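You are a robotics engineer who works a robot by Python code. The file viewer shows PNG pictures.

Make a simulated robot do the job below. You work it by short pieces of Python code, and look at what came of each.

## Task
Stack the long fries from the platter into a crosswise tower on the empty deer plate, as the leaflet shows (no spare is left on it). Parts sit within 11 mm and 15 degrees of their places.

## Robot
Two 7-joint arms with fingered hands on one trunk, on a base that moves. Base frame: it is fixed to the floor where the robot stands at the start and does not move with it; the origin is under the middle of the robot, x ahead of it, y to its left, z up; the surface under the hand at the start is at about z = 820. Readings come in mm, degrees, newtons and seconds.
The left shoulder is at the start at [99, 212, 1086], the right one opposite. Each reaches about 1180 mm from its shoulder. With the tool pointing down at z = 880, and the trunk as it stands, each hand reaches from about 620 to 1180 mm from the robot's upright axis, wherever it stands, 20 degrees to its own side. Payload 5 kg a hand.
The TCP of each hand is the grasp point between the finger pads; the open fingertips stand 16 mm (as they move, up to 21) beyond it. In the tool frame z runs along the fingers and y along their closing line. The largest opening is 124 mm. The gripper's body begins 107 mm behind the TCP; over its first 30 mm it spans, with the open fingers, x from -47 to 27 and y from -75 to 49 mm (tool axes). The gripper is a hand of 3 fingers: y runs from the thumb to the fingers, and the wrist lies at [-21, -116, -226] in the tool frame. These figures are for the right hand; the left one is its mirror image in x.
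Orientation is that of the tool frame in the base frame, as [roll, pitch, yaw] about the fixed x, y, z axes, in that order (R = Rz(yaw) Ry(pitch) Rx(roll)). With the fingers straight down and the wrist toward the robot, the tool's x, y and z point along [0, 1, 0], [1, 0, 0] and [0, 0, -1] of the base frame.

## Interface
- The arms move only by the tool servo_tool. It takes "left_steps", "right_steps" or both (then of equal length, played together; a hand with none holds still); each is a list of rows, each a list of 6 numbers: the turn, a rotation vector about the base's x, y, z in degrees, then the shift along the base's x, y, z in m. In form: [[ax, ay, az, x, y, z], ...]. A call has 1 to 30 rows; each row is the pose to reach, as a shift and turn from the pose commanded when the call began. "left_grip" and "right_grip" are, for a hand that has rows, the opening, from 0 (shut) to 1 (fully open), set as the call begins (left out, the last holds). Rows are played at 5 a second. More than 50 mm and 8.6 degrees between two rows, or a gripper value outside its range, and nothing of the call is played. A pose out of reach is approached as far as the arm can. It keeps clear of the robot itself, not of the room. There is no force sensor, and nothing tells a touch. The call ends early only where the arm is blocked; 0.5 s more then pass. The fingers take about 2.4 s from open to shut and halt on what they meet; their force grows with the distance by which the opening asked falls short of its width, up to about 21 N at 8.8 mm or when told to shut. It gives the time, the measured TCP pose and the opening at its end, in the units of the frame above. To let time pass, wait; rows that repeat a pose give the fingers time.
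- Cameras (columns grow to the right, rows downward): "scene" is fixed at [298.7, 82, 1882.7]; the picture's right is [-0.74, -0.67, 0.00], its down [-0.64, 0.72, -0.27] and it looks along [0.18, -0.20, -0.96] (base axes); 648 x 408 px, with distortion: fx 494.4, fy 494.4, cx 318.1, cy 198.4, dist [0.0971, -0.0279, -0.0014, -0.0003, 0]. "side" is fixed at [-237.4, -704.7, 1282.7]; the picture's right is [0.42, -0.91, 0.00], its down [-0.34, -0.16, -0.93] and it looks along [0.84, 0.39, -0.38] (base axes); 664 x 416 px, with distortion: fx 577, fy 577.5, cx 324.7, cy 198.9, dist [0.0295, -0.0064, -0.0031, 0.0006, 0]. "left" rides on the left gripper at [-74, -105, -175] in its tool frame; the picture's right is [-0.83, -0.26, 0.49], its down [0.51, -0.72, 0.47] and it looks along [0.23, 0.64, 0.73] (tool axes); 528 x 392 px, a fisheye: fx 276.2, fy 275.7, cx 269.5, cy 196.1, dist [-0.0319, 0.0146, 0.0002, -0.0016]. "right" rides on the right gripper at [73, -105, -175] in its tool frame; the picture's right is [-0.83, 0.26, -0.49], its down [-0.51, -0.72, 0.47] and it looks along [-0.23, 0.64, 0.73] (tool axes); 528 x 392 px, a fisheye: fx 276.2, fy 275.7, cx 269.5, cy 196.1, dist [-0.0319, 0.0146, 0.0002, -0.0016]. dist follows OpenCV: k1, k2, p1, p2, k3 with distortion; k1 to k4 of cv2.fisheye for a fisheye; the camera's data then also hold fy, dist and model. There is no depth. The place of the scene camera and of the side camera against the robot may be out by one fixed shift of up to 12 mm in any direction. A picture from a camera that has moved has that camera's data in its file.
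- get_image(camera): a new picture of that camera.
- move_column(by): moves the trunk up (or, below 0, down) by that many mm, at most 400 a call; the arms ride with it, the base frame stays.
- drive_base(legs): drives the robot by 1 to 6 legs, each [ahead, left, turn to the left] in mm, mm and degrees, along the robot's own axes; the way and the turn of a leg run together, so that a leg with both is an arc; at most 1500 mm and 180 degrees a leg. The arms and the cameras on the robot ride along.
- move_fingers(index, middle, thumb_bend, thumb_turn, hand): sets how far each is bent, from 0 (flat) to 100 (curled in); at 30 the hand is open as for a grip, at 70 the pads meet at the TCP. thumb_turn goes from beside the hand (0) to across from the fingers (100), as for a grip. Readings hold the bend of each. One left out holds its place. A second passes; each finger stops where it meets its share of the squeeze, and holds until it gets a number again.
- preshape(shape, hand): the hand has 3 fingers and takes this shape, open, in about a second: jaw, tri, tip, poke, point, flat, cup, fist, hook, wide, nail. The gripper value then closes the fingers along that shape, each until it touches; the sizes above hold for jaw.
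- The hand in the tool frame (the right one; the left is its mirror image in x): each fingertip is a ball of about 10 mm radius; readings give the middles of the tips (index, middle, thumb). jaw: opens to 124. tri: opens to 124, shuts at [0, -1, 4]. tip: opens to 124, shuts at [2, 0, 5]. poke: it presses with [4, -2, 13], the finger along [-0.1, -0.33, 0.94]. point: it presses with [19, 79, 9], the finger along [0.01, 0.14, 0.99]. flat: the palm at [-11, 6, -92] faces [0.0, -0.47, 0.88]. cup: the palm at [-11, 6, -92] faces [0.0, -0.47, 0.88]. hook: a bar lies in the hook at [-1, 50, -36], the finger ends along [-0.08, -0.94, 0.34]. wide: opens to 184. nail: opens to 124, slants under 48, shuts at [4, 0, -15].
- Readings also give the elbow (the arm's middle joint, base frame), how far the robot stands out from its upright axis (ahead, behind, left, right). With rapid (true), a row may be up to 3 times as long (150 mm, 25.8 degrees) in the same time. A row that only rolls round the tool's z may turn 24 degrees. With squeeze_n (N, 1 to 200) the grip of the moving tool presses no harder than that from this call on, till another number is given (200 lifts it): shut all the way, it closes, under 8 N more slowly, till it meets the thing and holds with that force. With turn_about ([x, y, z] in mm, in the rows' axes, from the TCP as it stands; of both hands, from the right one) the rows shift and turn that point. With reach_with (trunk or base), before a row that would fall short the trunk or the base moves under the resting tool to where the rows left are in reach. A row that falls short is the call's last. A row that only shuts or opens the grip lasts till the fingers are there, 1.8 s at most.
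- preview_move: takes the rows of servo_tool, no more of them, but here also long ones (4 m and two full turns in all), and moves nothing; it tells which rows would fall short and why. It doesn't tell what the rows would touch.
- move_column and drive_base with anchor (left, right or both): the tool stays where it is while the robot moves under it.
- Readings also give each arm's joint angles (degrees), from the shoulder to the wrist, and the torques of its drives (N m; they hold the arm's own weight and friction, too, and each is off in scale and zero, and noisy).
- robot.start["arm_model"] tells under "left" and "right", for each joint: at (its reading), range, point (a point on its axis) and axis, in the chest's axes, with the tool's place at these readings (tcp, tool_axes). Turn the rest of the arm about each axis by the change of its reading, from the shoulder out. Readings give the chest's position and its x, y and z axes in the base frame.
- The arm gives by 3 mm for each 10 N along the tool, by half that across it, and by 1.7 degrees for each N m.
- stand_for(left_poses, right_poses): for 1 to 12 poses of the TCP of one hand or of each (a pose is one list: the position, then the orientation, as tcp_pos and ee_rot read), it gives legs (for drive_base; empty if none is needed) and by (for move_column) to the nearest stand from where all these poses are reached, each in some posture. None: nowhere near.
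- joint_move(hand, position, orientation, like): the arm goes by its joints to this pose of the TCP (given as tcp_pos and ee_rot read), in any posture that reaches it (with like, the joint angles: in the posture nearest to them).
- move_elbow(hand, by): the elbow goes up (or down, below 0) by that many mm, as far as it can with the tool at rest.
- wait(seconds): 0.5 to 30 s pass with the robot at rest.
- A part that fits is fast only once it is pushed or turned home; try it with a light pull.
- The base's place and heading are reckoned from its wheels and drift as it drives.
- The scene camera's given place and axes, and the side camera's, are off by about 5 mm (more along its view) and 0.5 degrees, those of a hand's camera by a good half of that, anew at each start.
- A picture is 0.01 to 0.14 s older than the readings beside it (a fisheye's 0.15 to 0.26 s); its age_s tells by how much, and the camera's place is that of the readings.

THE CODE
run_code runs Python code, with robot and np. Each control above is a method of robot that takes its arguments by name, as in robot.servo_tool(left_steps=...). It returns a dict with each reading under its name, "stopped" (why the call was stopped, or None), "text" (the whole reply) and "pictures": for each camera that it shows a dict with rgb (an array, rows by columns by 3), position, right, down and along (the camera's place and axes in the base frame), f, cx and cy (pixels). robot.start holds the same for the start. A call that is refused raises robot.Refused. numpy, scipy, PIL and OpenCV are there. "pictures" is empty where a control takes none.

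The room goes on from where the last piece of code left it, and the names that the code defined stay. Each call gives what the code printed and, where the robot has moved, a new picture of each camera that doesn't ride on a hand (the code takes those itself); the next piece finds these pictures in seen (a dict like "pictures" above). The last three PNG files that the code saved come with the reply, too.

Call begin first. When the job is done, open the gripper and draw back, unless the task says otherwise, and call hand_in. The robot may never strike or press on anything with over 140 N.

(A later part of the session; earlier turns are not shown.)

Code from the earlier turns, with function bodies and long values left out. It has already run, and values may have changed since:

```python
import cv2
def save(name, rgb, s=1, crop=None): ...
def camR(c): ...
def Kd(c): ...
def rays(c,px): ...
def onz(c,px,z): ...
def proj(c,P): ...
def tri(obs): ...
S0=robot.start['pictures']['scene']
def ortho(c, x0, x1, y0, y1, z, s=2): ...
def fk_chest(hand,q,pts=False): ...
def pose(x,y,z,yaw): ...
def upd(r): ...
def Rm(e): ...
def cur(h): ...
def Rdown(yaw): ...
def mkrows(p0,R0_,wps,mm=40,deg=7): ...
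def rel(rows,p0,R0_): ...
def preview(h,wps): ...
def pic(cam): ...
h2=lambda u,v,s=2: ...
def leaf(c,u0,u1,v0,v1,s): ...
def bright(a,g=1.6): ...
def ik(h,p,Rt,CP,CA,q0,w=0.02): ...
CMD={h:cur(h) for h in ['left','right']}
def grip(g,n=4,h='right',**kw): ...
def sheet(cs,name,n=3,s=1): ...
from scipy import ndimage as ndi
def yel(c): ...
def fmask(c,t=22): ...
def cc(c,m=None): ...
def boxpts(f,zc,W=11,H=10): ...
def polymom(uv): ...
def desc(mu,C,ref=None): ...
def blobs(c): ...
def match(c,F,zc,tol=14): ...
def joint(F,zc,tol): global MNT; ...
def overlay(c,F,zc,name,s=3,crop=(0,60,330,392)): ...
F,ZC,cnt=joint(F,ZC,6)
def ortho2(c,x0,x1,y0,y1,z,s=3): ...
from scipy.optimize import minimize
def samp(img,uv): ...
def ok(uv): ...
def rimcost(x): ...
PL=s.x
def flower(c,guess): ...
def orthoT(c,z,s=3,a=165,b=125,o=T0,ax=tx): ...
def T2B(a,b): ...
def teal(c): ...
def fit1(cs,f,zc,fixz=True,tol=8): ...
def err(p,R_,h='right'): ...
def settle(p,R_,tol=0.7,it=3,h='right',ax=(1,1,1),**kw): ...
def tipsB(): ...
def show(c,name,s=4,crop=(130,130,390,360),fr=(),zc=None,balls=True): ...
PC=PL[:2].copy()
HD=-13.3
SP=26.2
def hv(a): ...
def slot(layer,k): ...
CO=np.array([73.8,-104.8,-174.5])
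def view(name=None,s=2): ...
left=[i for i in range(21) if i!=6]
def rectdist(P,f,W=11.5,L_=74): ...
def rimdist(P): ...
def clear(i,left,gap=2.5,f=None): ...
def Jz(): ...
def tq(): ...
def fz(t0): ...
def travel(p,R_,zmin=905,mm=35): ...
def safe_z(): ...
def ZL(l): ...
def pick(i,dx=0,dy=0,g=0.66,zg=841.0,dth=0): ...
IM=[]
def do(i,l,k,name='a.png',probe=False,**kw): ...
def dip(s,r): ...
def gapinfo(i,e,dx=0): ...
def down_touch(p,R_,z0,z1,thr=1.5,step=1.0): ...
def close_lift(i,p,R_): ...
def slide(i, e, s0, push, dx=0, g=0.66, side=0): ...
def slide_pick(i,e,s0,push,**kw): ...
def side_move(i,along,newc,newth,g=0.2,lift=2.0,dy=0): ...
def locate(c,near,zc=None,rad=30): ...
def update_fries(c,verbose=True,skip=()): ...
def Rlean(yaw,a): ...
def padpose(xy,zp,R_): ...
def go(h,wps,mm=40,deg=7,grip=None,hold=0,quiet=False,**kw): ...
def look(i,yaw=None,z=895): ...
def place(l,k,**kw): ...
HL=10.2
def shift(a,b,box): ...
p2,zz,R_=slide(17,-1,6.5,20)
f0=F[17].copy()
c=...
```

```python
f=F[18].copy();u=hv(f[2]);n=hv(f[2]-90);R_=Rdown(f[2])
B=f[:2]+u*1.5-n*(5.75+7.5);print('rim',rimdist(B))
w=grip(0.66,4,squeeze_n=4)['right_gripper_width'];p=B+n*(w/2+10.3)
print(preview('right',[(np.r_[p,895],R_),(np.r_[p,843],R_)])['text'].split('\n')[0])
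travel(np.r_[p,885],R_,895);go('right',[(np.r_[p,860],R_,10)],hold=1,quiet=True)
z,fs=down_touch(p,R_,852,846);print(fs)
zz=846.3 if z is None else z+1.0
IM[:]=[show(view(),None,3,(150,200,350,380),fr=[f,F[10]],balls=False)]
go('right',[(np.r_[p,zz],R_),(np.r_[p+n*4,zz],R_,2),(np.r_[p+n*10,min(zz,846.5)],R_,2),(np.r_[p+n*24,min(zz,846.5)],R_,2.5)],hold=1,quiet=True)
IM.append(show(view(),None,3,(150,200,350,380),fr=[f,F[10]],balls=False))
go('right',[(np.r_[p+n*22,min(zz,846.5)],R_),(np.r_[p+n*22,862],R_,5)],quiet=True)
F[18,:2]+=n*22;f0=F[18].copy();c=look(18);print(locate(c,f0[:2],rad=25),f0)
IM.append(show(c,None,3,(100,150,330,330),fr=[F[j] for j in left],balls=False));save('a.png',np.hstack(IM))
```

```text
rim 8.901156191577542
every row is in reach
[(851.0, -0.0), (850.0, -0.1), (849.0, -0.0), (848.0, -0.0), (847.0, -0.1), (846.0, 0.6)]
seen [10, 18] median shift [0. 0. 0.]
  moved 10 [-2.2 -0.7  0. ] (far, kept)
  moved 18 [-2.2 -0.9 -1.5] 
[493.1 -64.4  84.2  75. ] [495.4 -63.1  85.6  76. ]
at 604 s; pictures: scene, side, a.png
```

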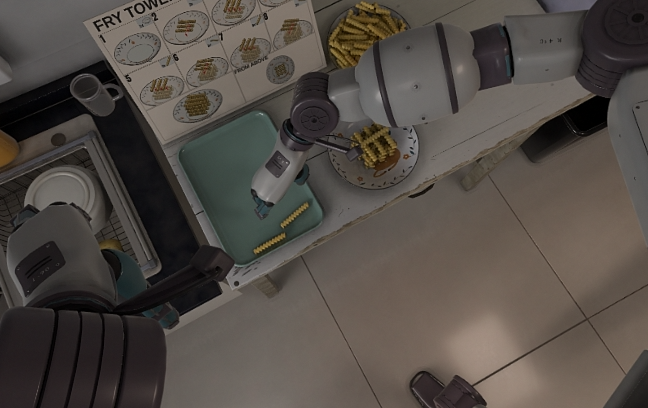

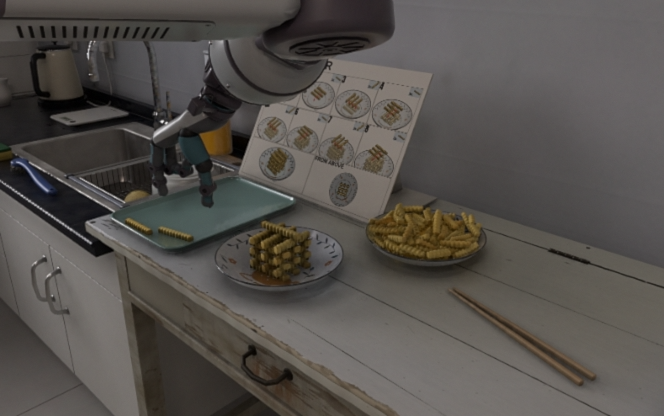

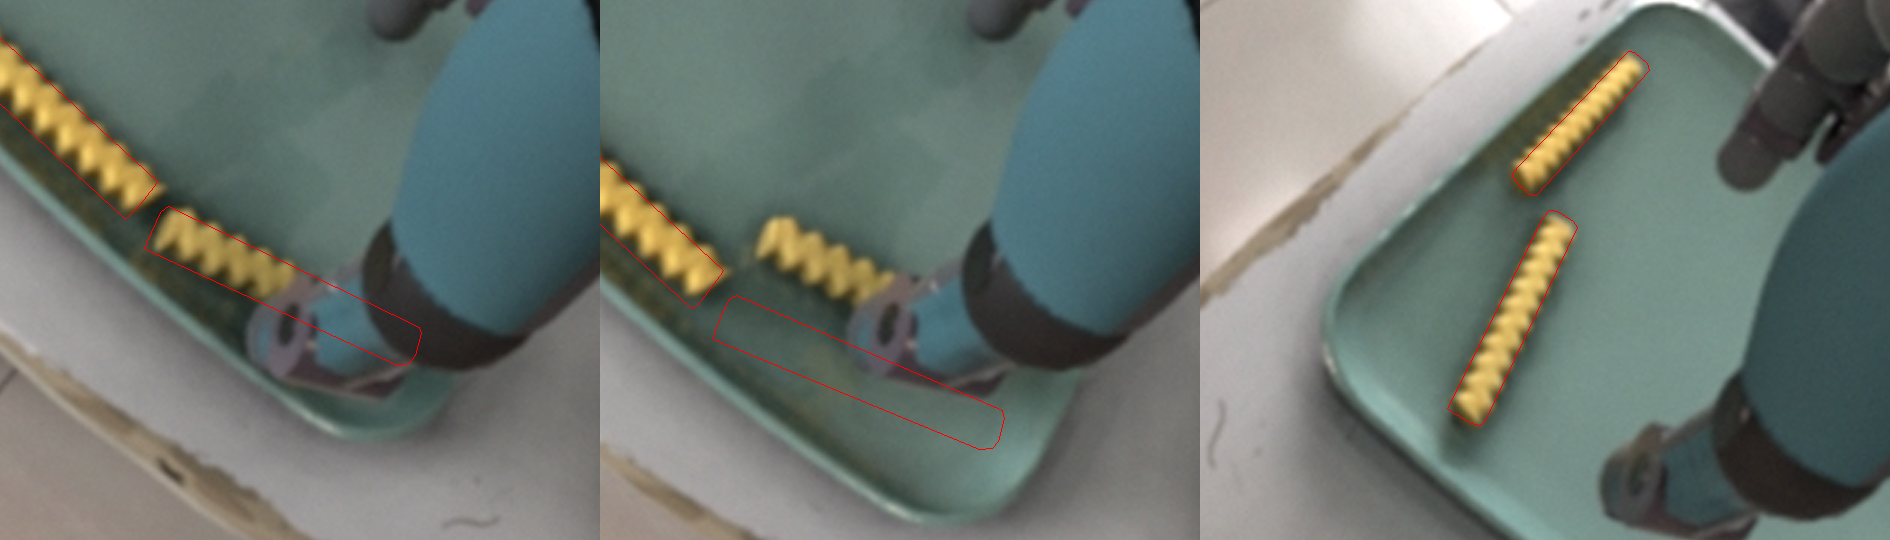

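```python
F[18]=[495.2,-63.7,84.2,75];print(clear(10,left),clear(18,left))
c=look(10);print(F[10]);F[10]=[492.3,18.3,72.9,74.9]
if pick(10,dx=0):
    place(6,1);save('a.png',np.hstack(IM))
    F18=F[18].copy();c=look(18);print(F[18],F18,gapinfo(18,-1));show(c,'b.png',4,(40,110,330,392),fr=[F18],balls=False)
```

```text
[np.float64(82.8), 18, np.float64(3.6), np.float64(5.2), 18, np.float64(5.6)] [np.float64(2.7), 10, np.float64(23.5), np.float64(84.2), 10, np.float64(-2.6)]
seen [10, 18] median shift [0. 0. 0.]
  moved 10 [-0.2 -1.8 -0.1] 
  moved 18 [-0.4 -2.3 -0.4] 
[492.1  16.4  72.7  74.9]
pick 10 force [-1.1, -1.0, -0.9] z 841.2 841.8 width 84.1 71.2 71.4
in-hand dy 1.3
place 6 1 [(908.2, -0.1), (906.7, -0.1), (905.2, -0.5)] est [  1.    0.2 907.2] w 70.8 86.0
seen [18] median shift [0. 0. 0.]
  moved 18 [0.3 3.4 0. ] 
[495.1 -62.6  83.9  75. ] [494.8 -66.   83.8  75. ] [(3.0, 0.5, 10.0, 17.6), (4.0, 0.8, 10.0, 16.7), (5.0, 1.3, 10.0, 15.7), (6.0, 2.0, 10.0, 14.7), (7.0, 2.9, 10.0, 13.7), (8.0, 4.0, 10.0, 12.8), (9.0, 5.6, 10.0, 11.8), (10.0, 10.0, 10.0, 10.8), (11.0, 10.0, 10.0, 9.8), (12.0, 10.0, 10.0, 8.9)]
at 624 s; pictures: scene, side, a.png, b.png
```

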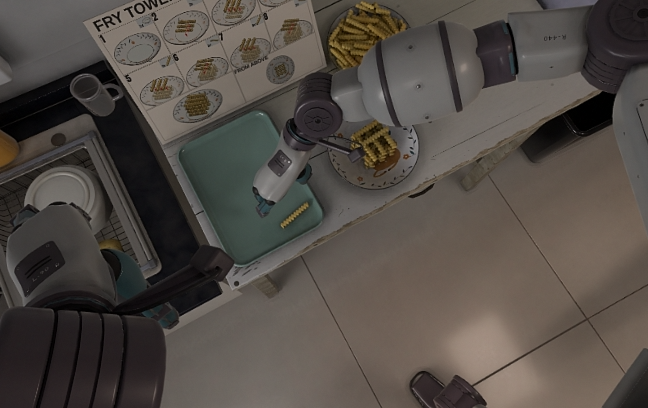

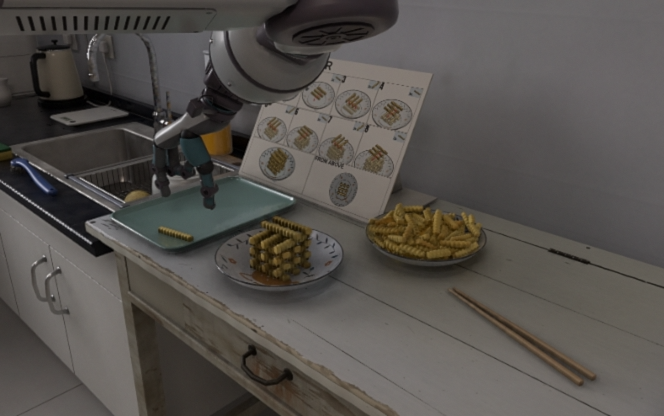

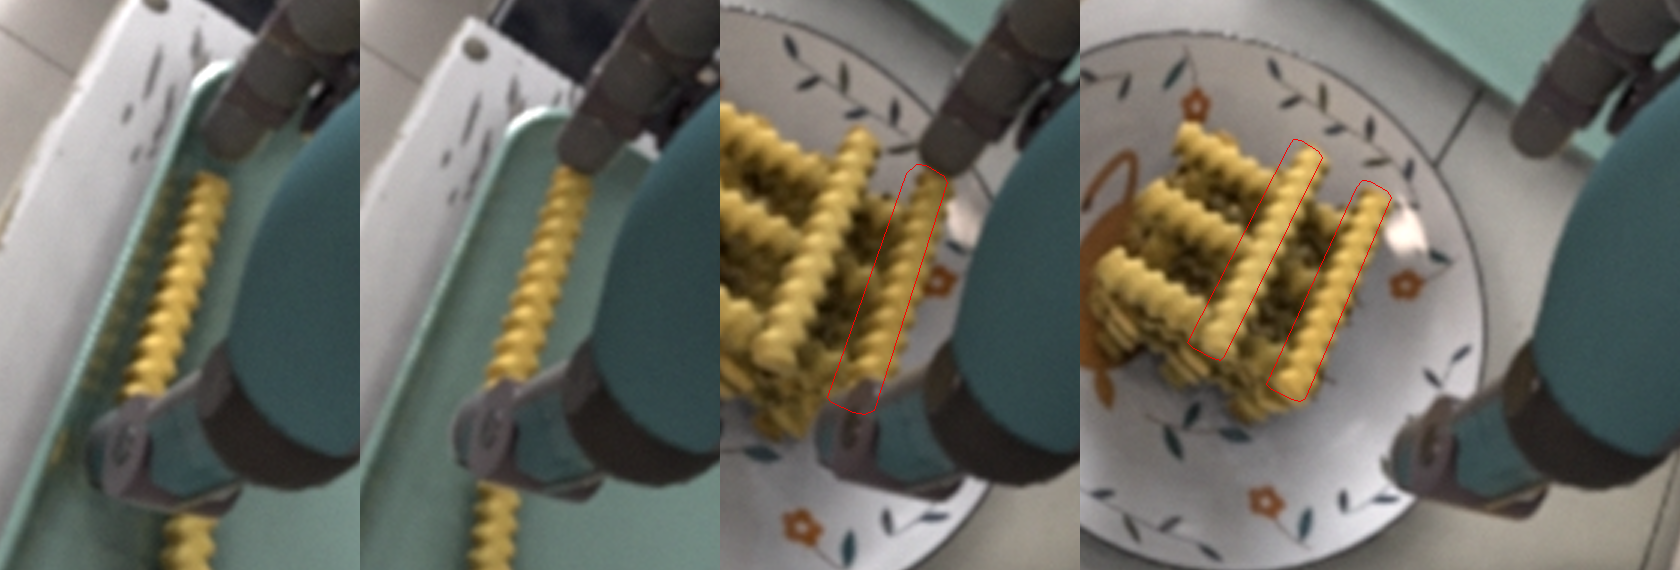

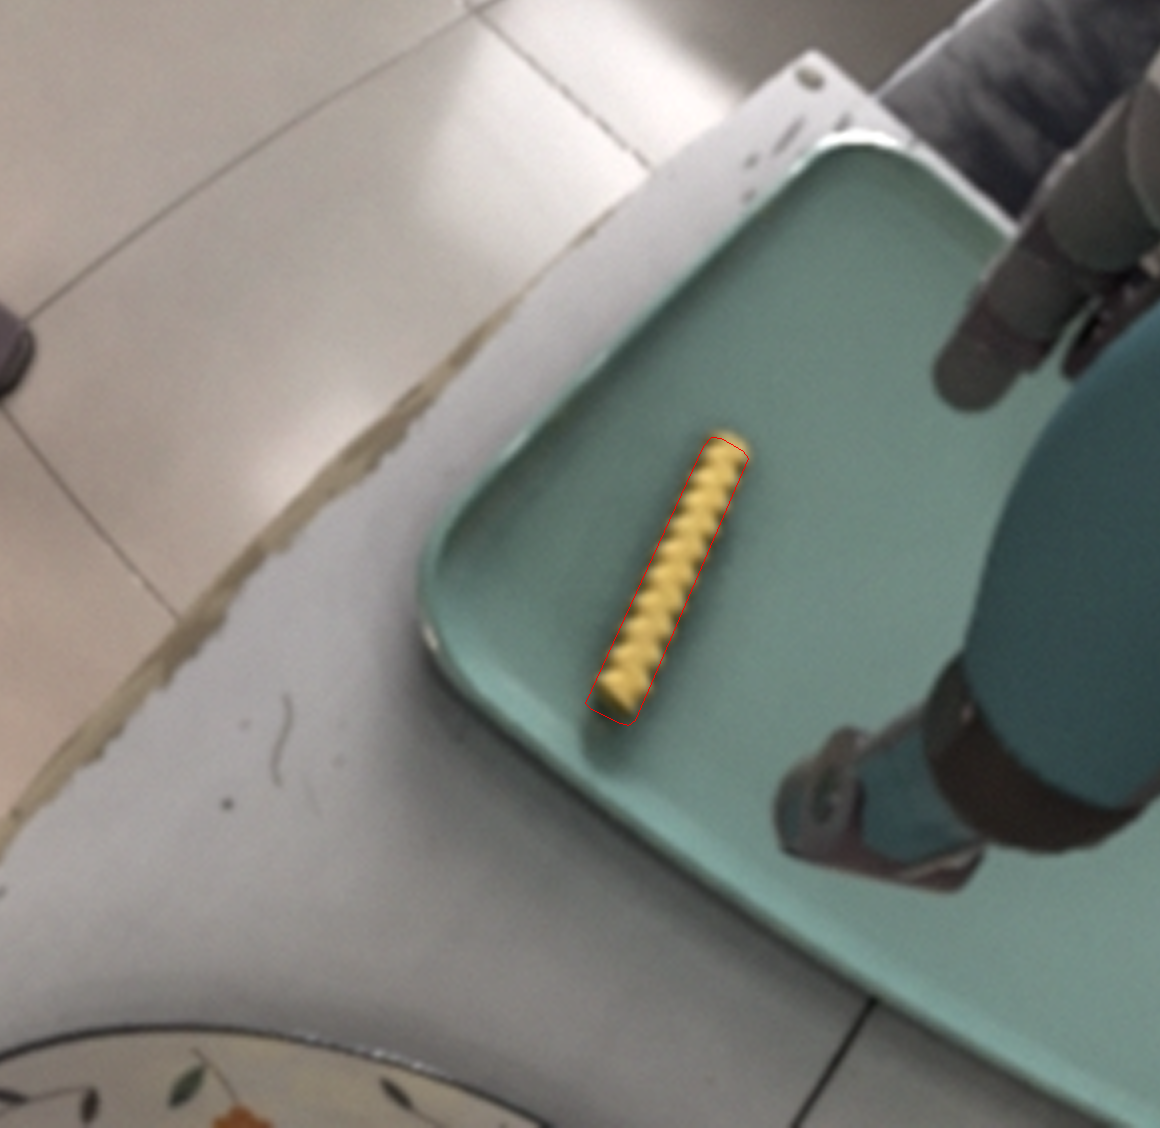

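```python
F[18]=[495.1,-63.6,84.0,75]
if slide_pick(18,-1,9,10):
    place(6,-1);save('a.png',np.hstack(IM))
print(left)
```

```text
w 83.5 [(851.0, 0.1), (850.0, 0.2), (849.0, -0.2), (848.0, 0.0), (847.0, 0.1), (846.0, 0.0), (845.0, 0.3), (844.0, 0.6), (843.0, 0.2), (842.0, 0.9), (841.0, 1.9)]
[(841.0, 1.3)]
pick 18 z 841.5 842.0 width 84.0 72.1 72.1
in-hand dy 0.6
place 6 -1 [(908.2, 0.2), (906.7, 0.5), (905.2, -0.1)] est [  0.6  -0.4 905.4] w 72.1 84.8
[]
at 648 s; pictures: scene, side, a.png
```

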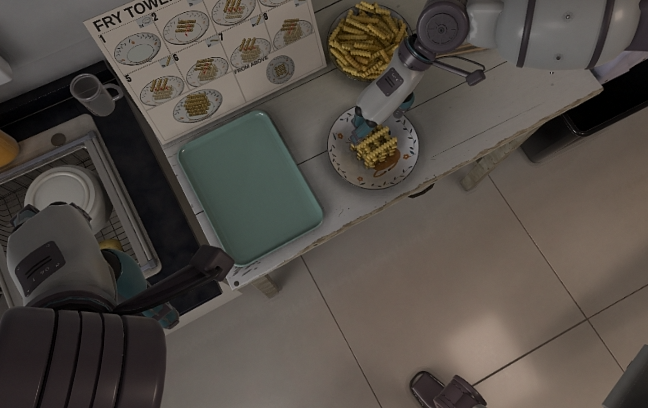

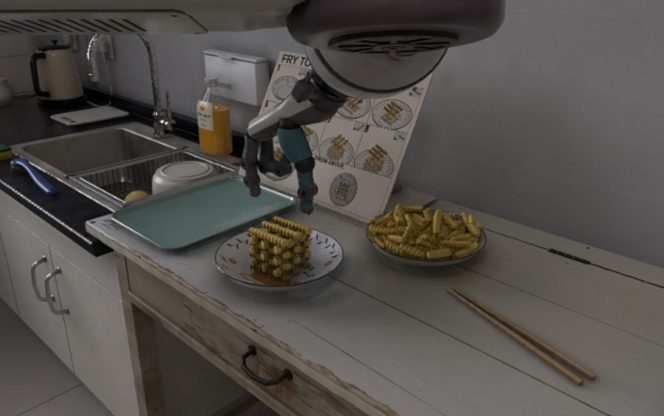

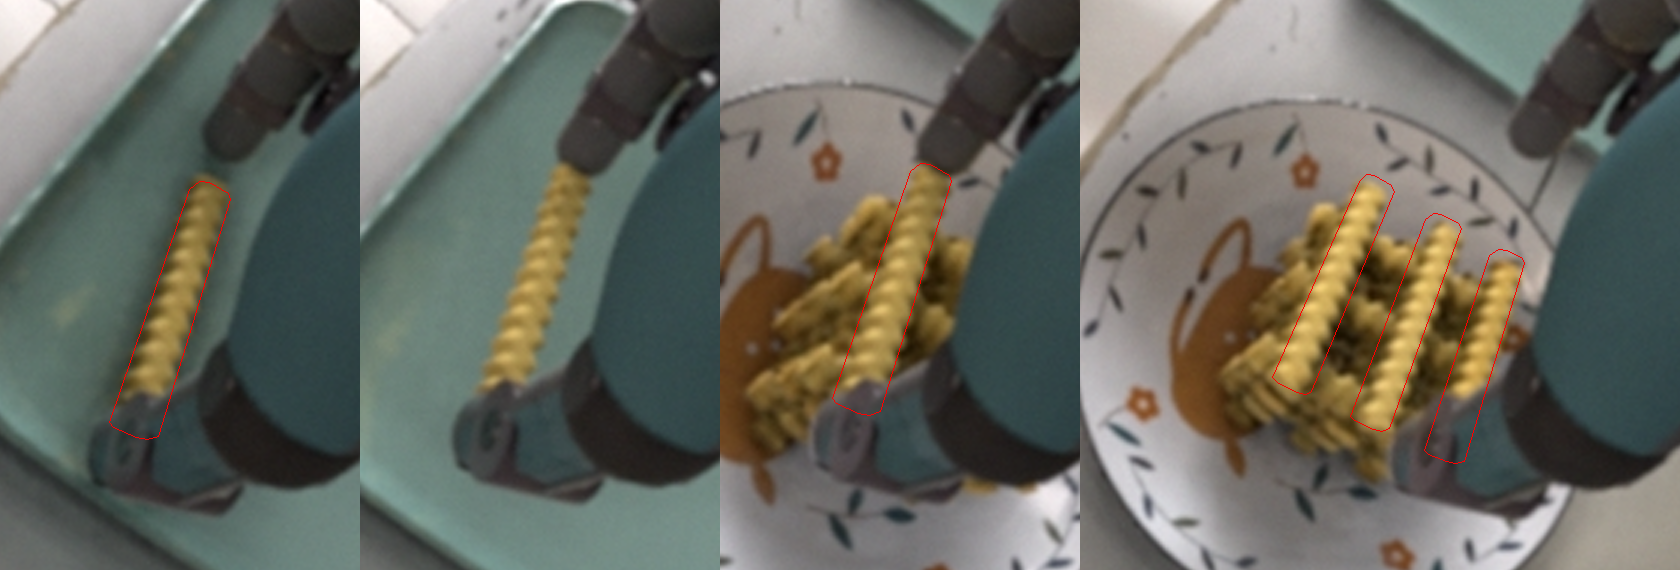

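```python
cs=[]
for p,y in [(np.r_[PC-(Rdown(166.7)@CO)[:2],960],166.7),((500,-400,935),166.7),((470,-410,935),125),((470,-385,935),76.7),(np.r_[PC-(Rdown(76.7)@CO)[:2],960],76.7)]:
    travel(np.array(p,float),Rdown(y),965);upd(robot.wait(seconds=0.5));cs.append(view())
def towerim(c,s=5,h=60):
    uv=proj(cc(c),np.r_[PC,865])[0].astype(int);x0,y0=np.clip(uv-h,0,[528-2*h,392-2*h])
    return show(c,None,s,(x0,y0,x0+2*h,y0+2*h),balls=False)
save('a.png',np.hstack([towerim(c,4,68) for c in cs[1:4]]))
PV=cs;G=[]
for c in PV:
    g=c['rgb'].astype(float).mean(2);G.append(ndi.gaussian_filter(g,0.8)-ndi.gaussian_filter(g,3))
s=minimize(rimcost,PL,method='Nelder-Mead',options=dict(initial_simplex=np.vstack([PL,PL+np.eye(4)*1.5])));print('plate now',s.x,'before',PL)
ims=[]
for c in (cs[0],cs[4]):
    o=bright(orthoT(c,ZC+2.3+6*HL+2,5,60,60,s.x[:2],hv(HD)),1.4).copy()
    for k in (-1,0,1): cv2.rectangle(o,(int(300-37.5*5),int(300+(k*SP-6)*5)),(int(300+37.5*5),int(300+(k*SP+6)*5)),(255,0,0),1)
    ims.append(o)
save('b.png',np.hstack(ims))
```

```text
plate now [ 470.7 -292.1  855.5  101. ] before [ 471.8 -291.8  854.4  101.5]
at 662 s; pictures: scene, side, a.png, b.png
```

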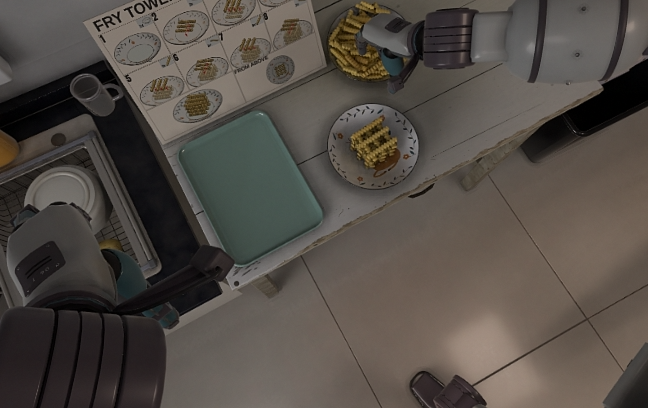

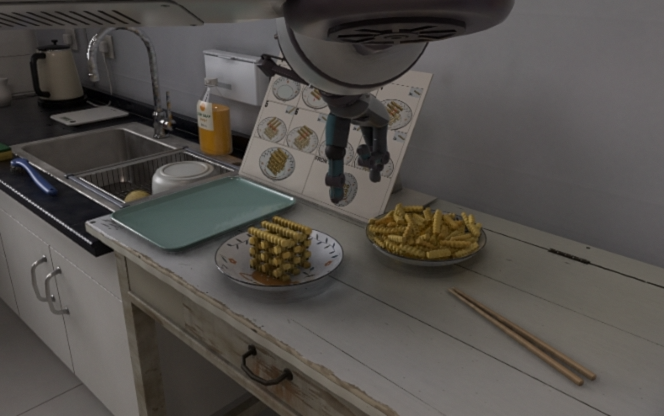

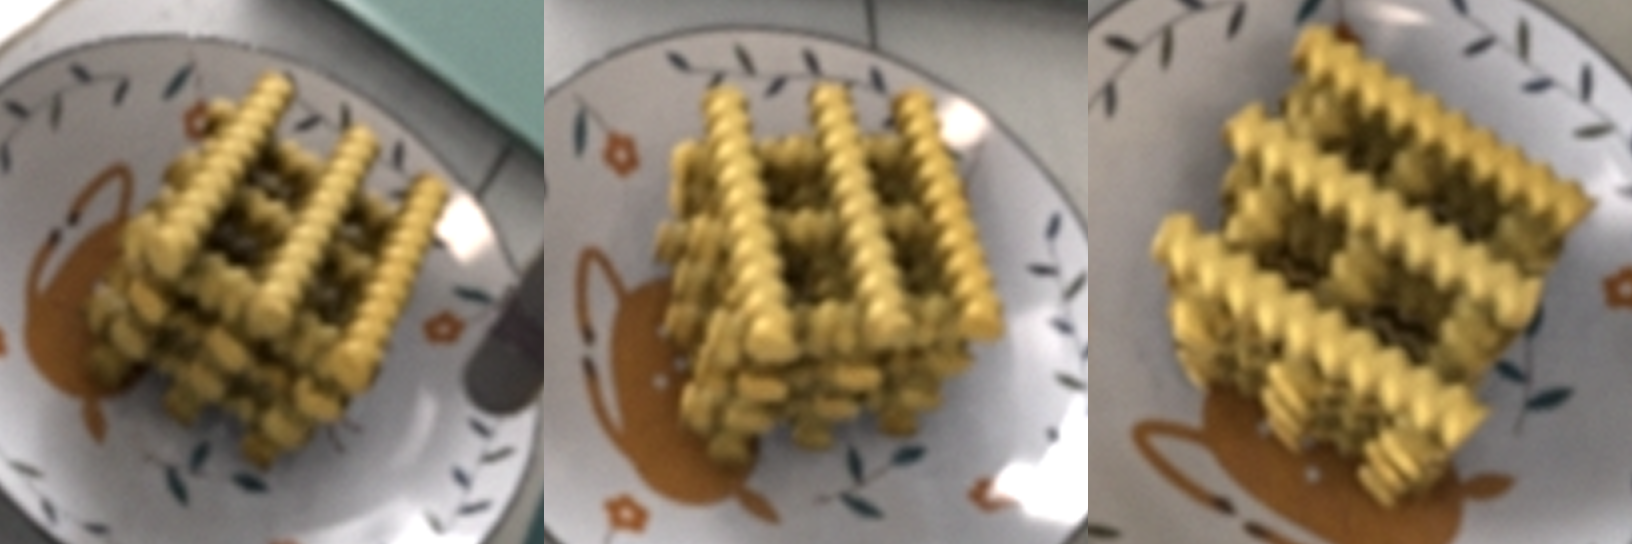

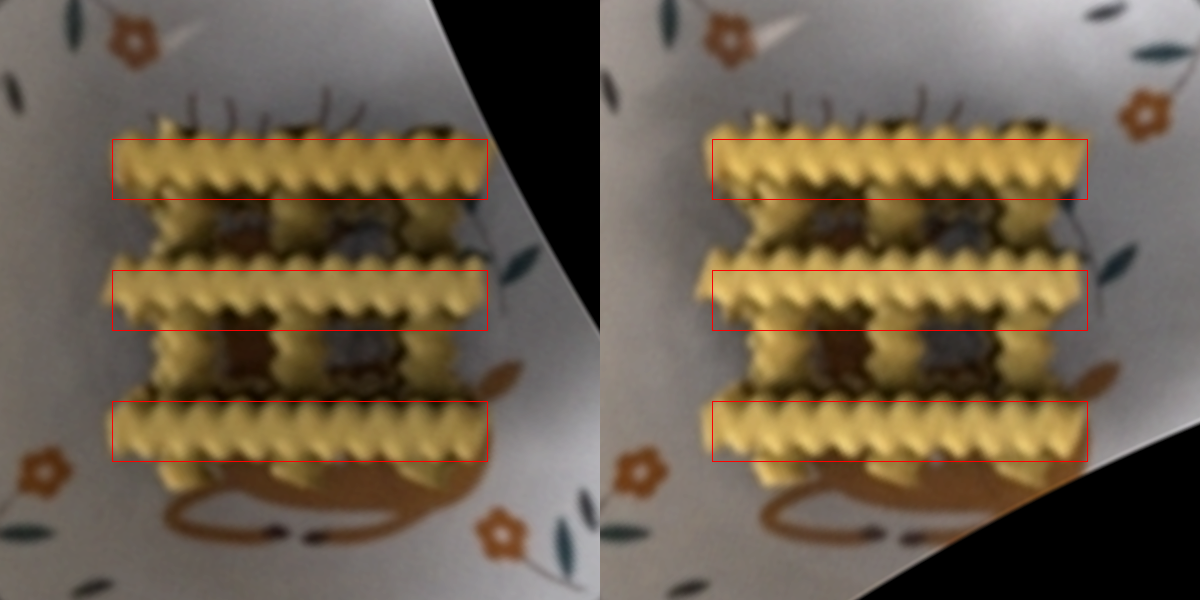

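```python
p0,R0_=CMD['right']
go('right',[((p0[0]-20,p0[1],1060),R0_),((500,-420,1130),Rdown(90))],mm=30,grip=1.0,hold=2,squeeze_n=200)
a=pic('side');r=upd(robot.wait(seconds=10));b=pic('side');sc=pic('scene');print(r['right_gripper_width'],r['left_gripper_width'])
save('a.png',np.hstack([bright(c['rgb'],1.7)[195:305,205:355] for c in (a,b)]),5)
save('b.png',np.hstack([bright(c['rgb'],1.5)[0:300,130:560] for c in (S0,sc)]),1.8)
```

```text
right at [ 499.8 -421.4 1127.3] [-179.9   -0.1   90.2] err [-0.2 -1.4 -2.7] w 116.2 t 664.2
116.2 123.7
at 675 s; pictures: scene, side, a.png, b.png
```

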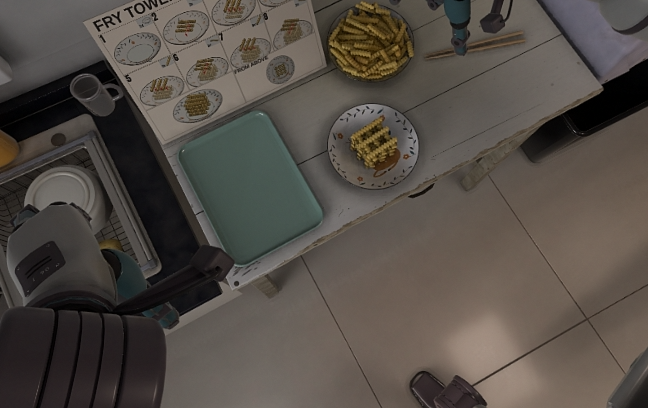

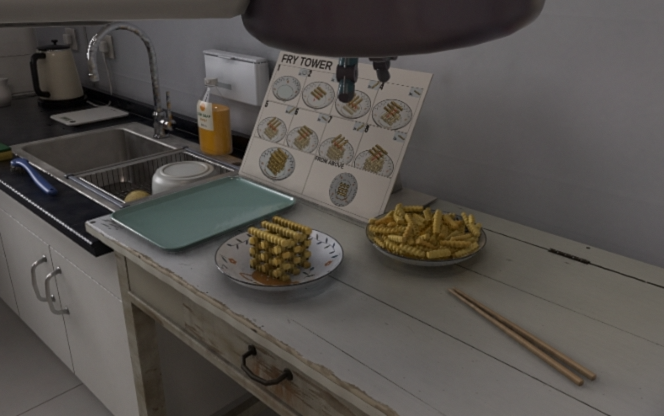

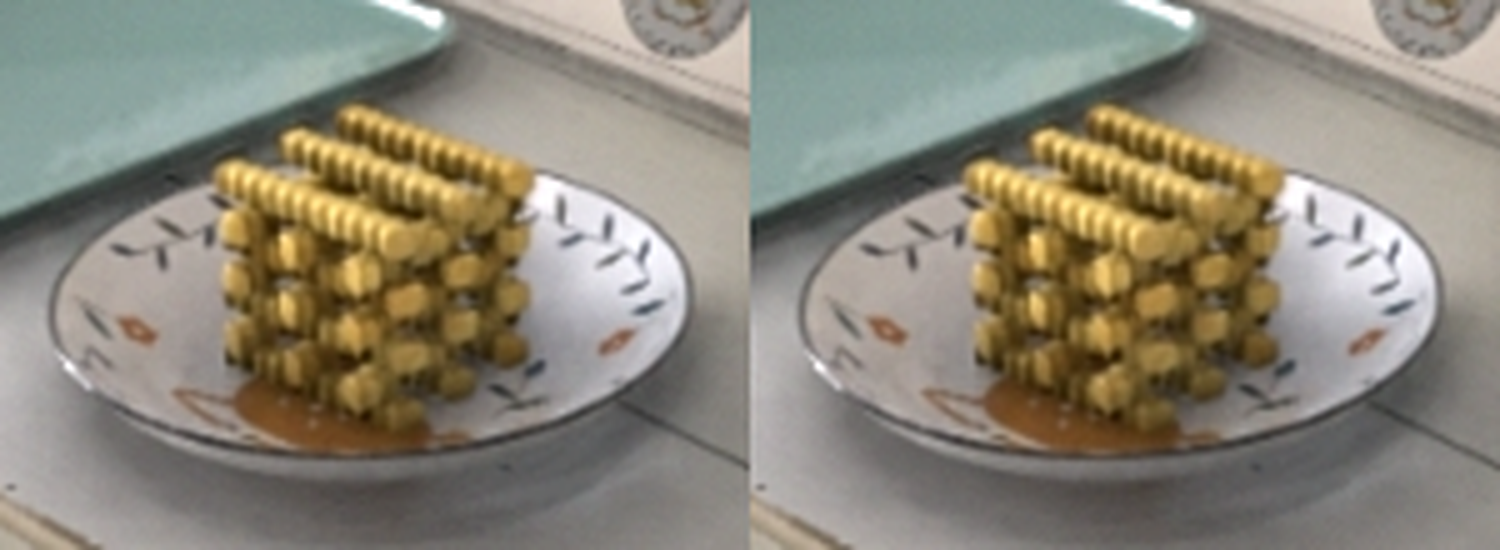

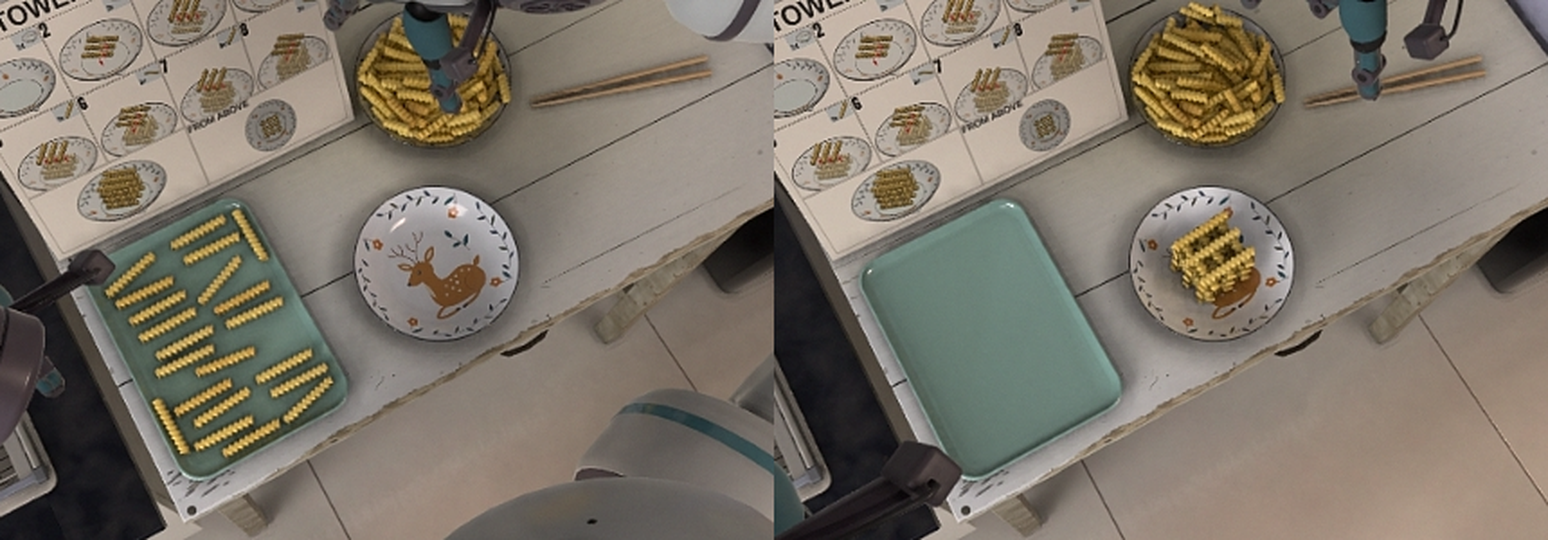

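Request:
hand_in()

```text
Handed in.
```

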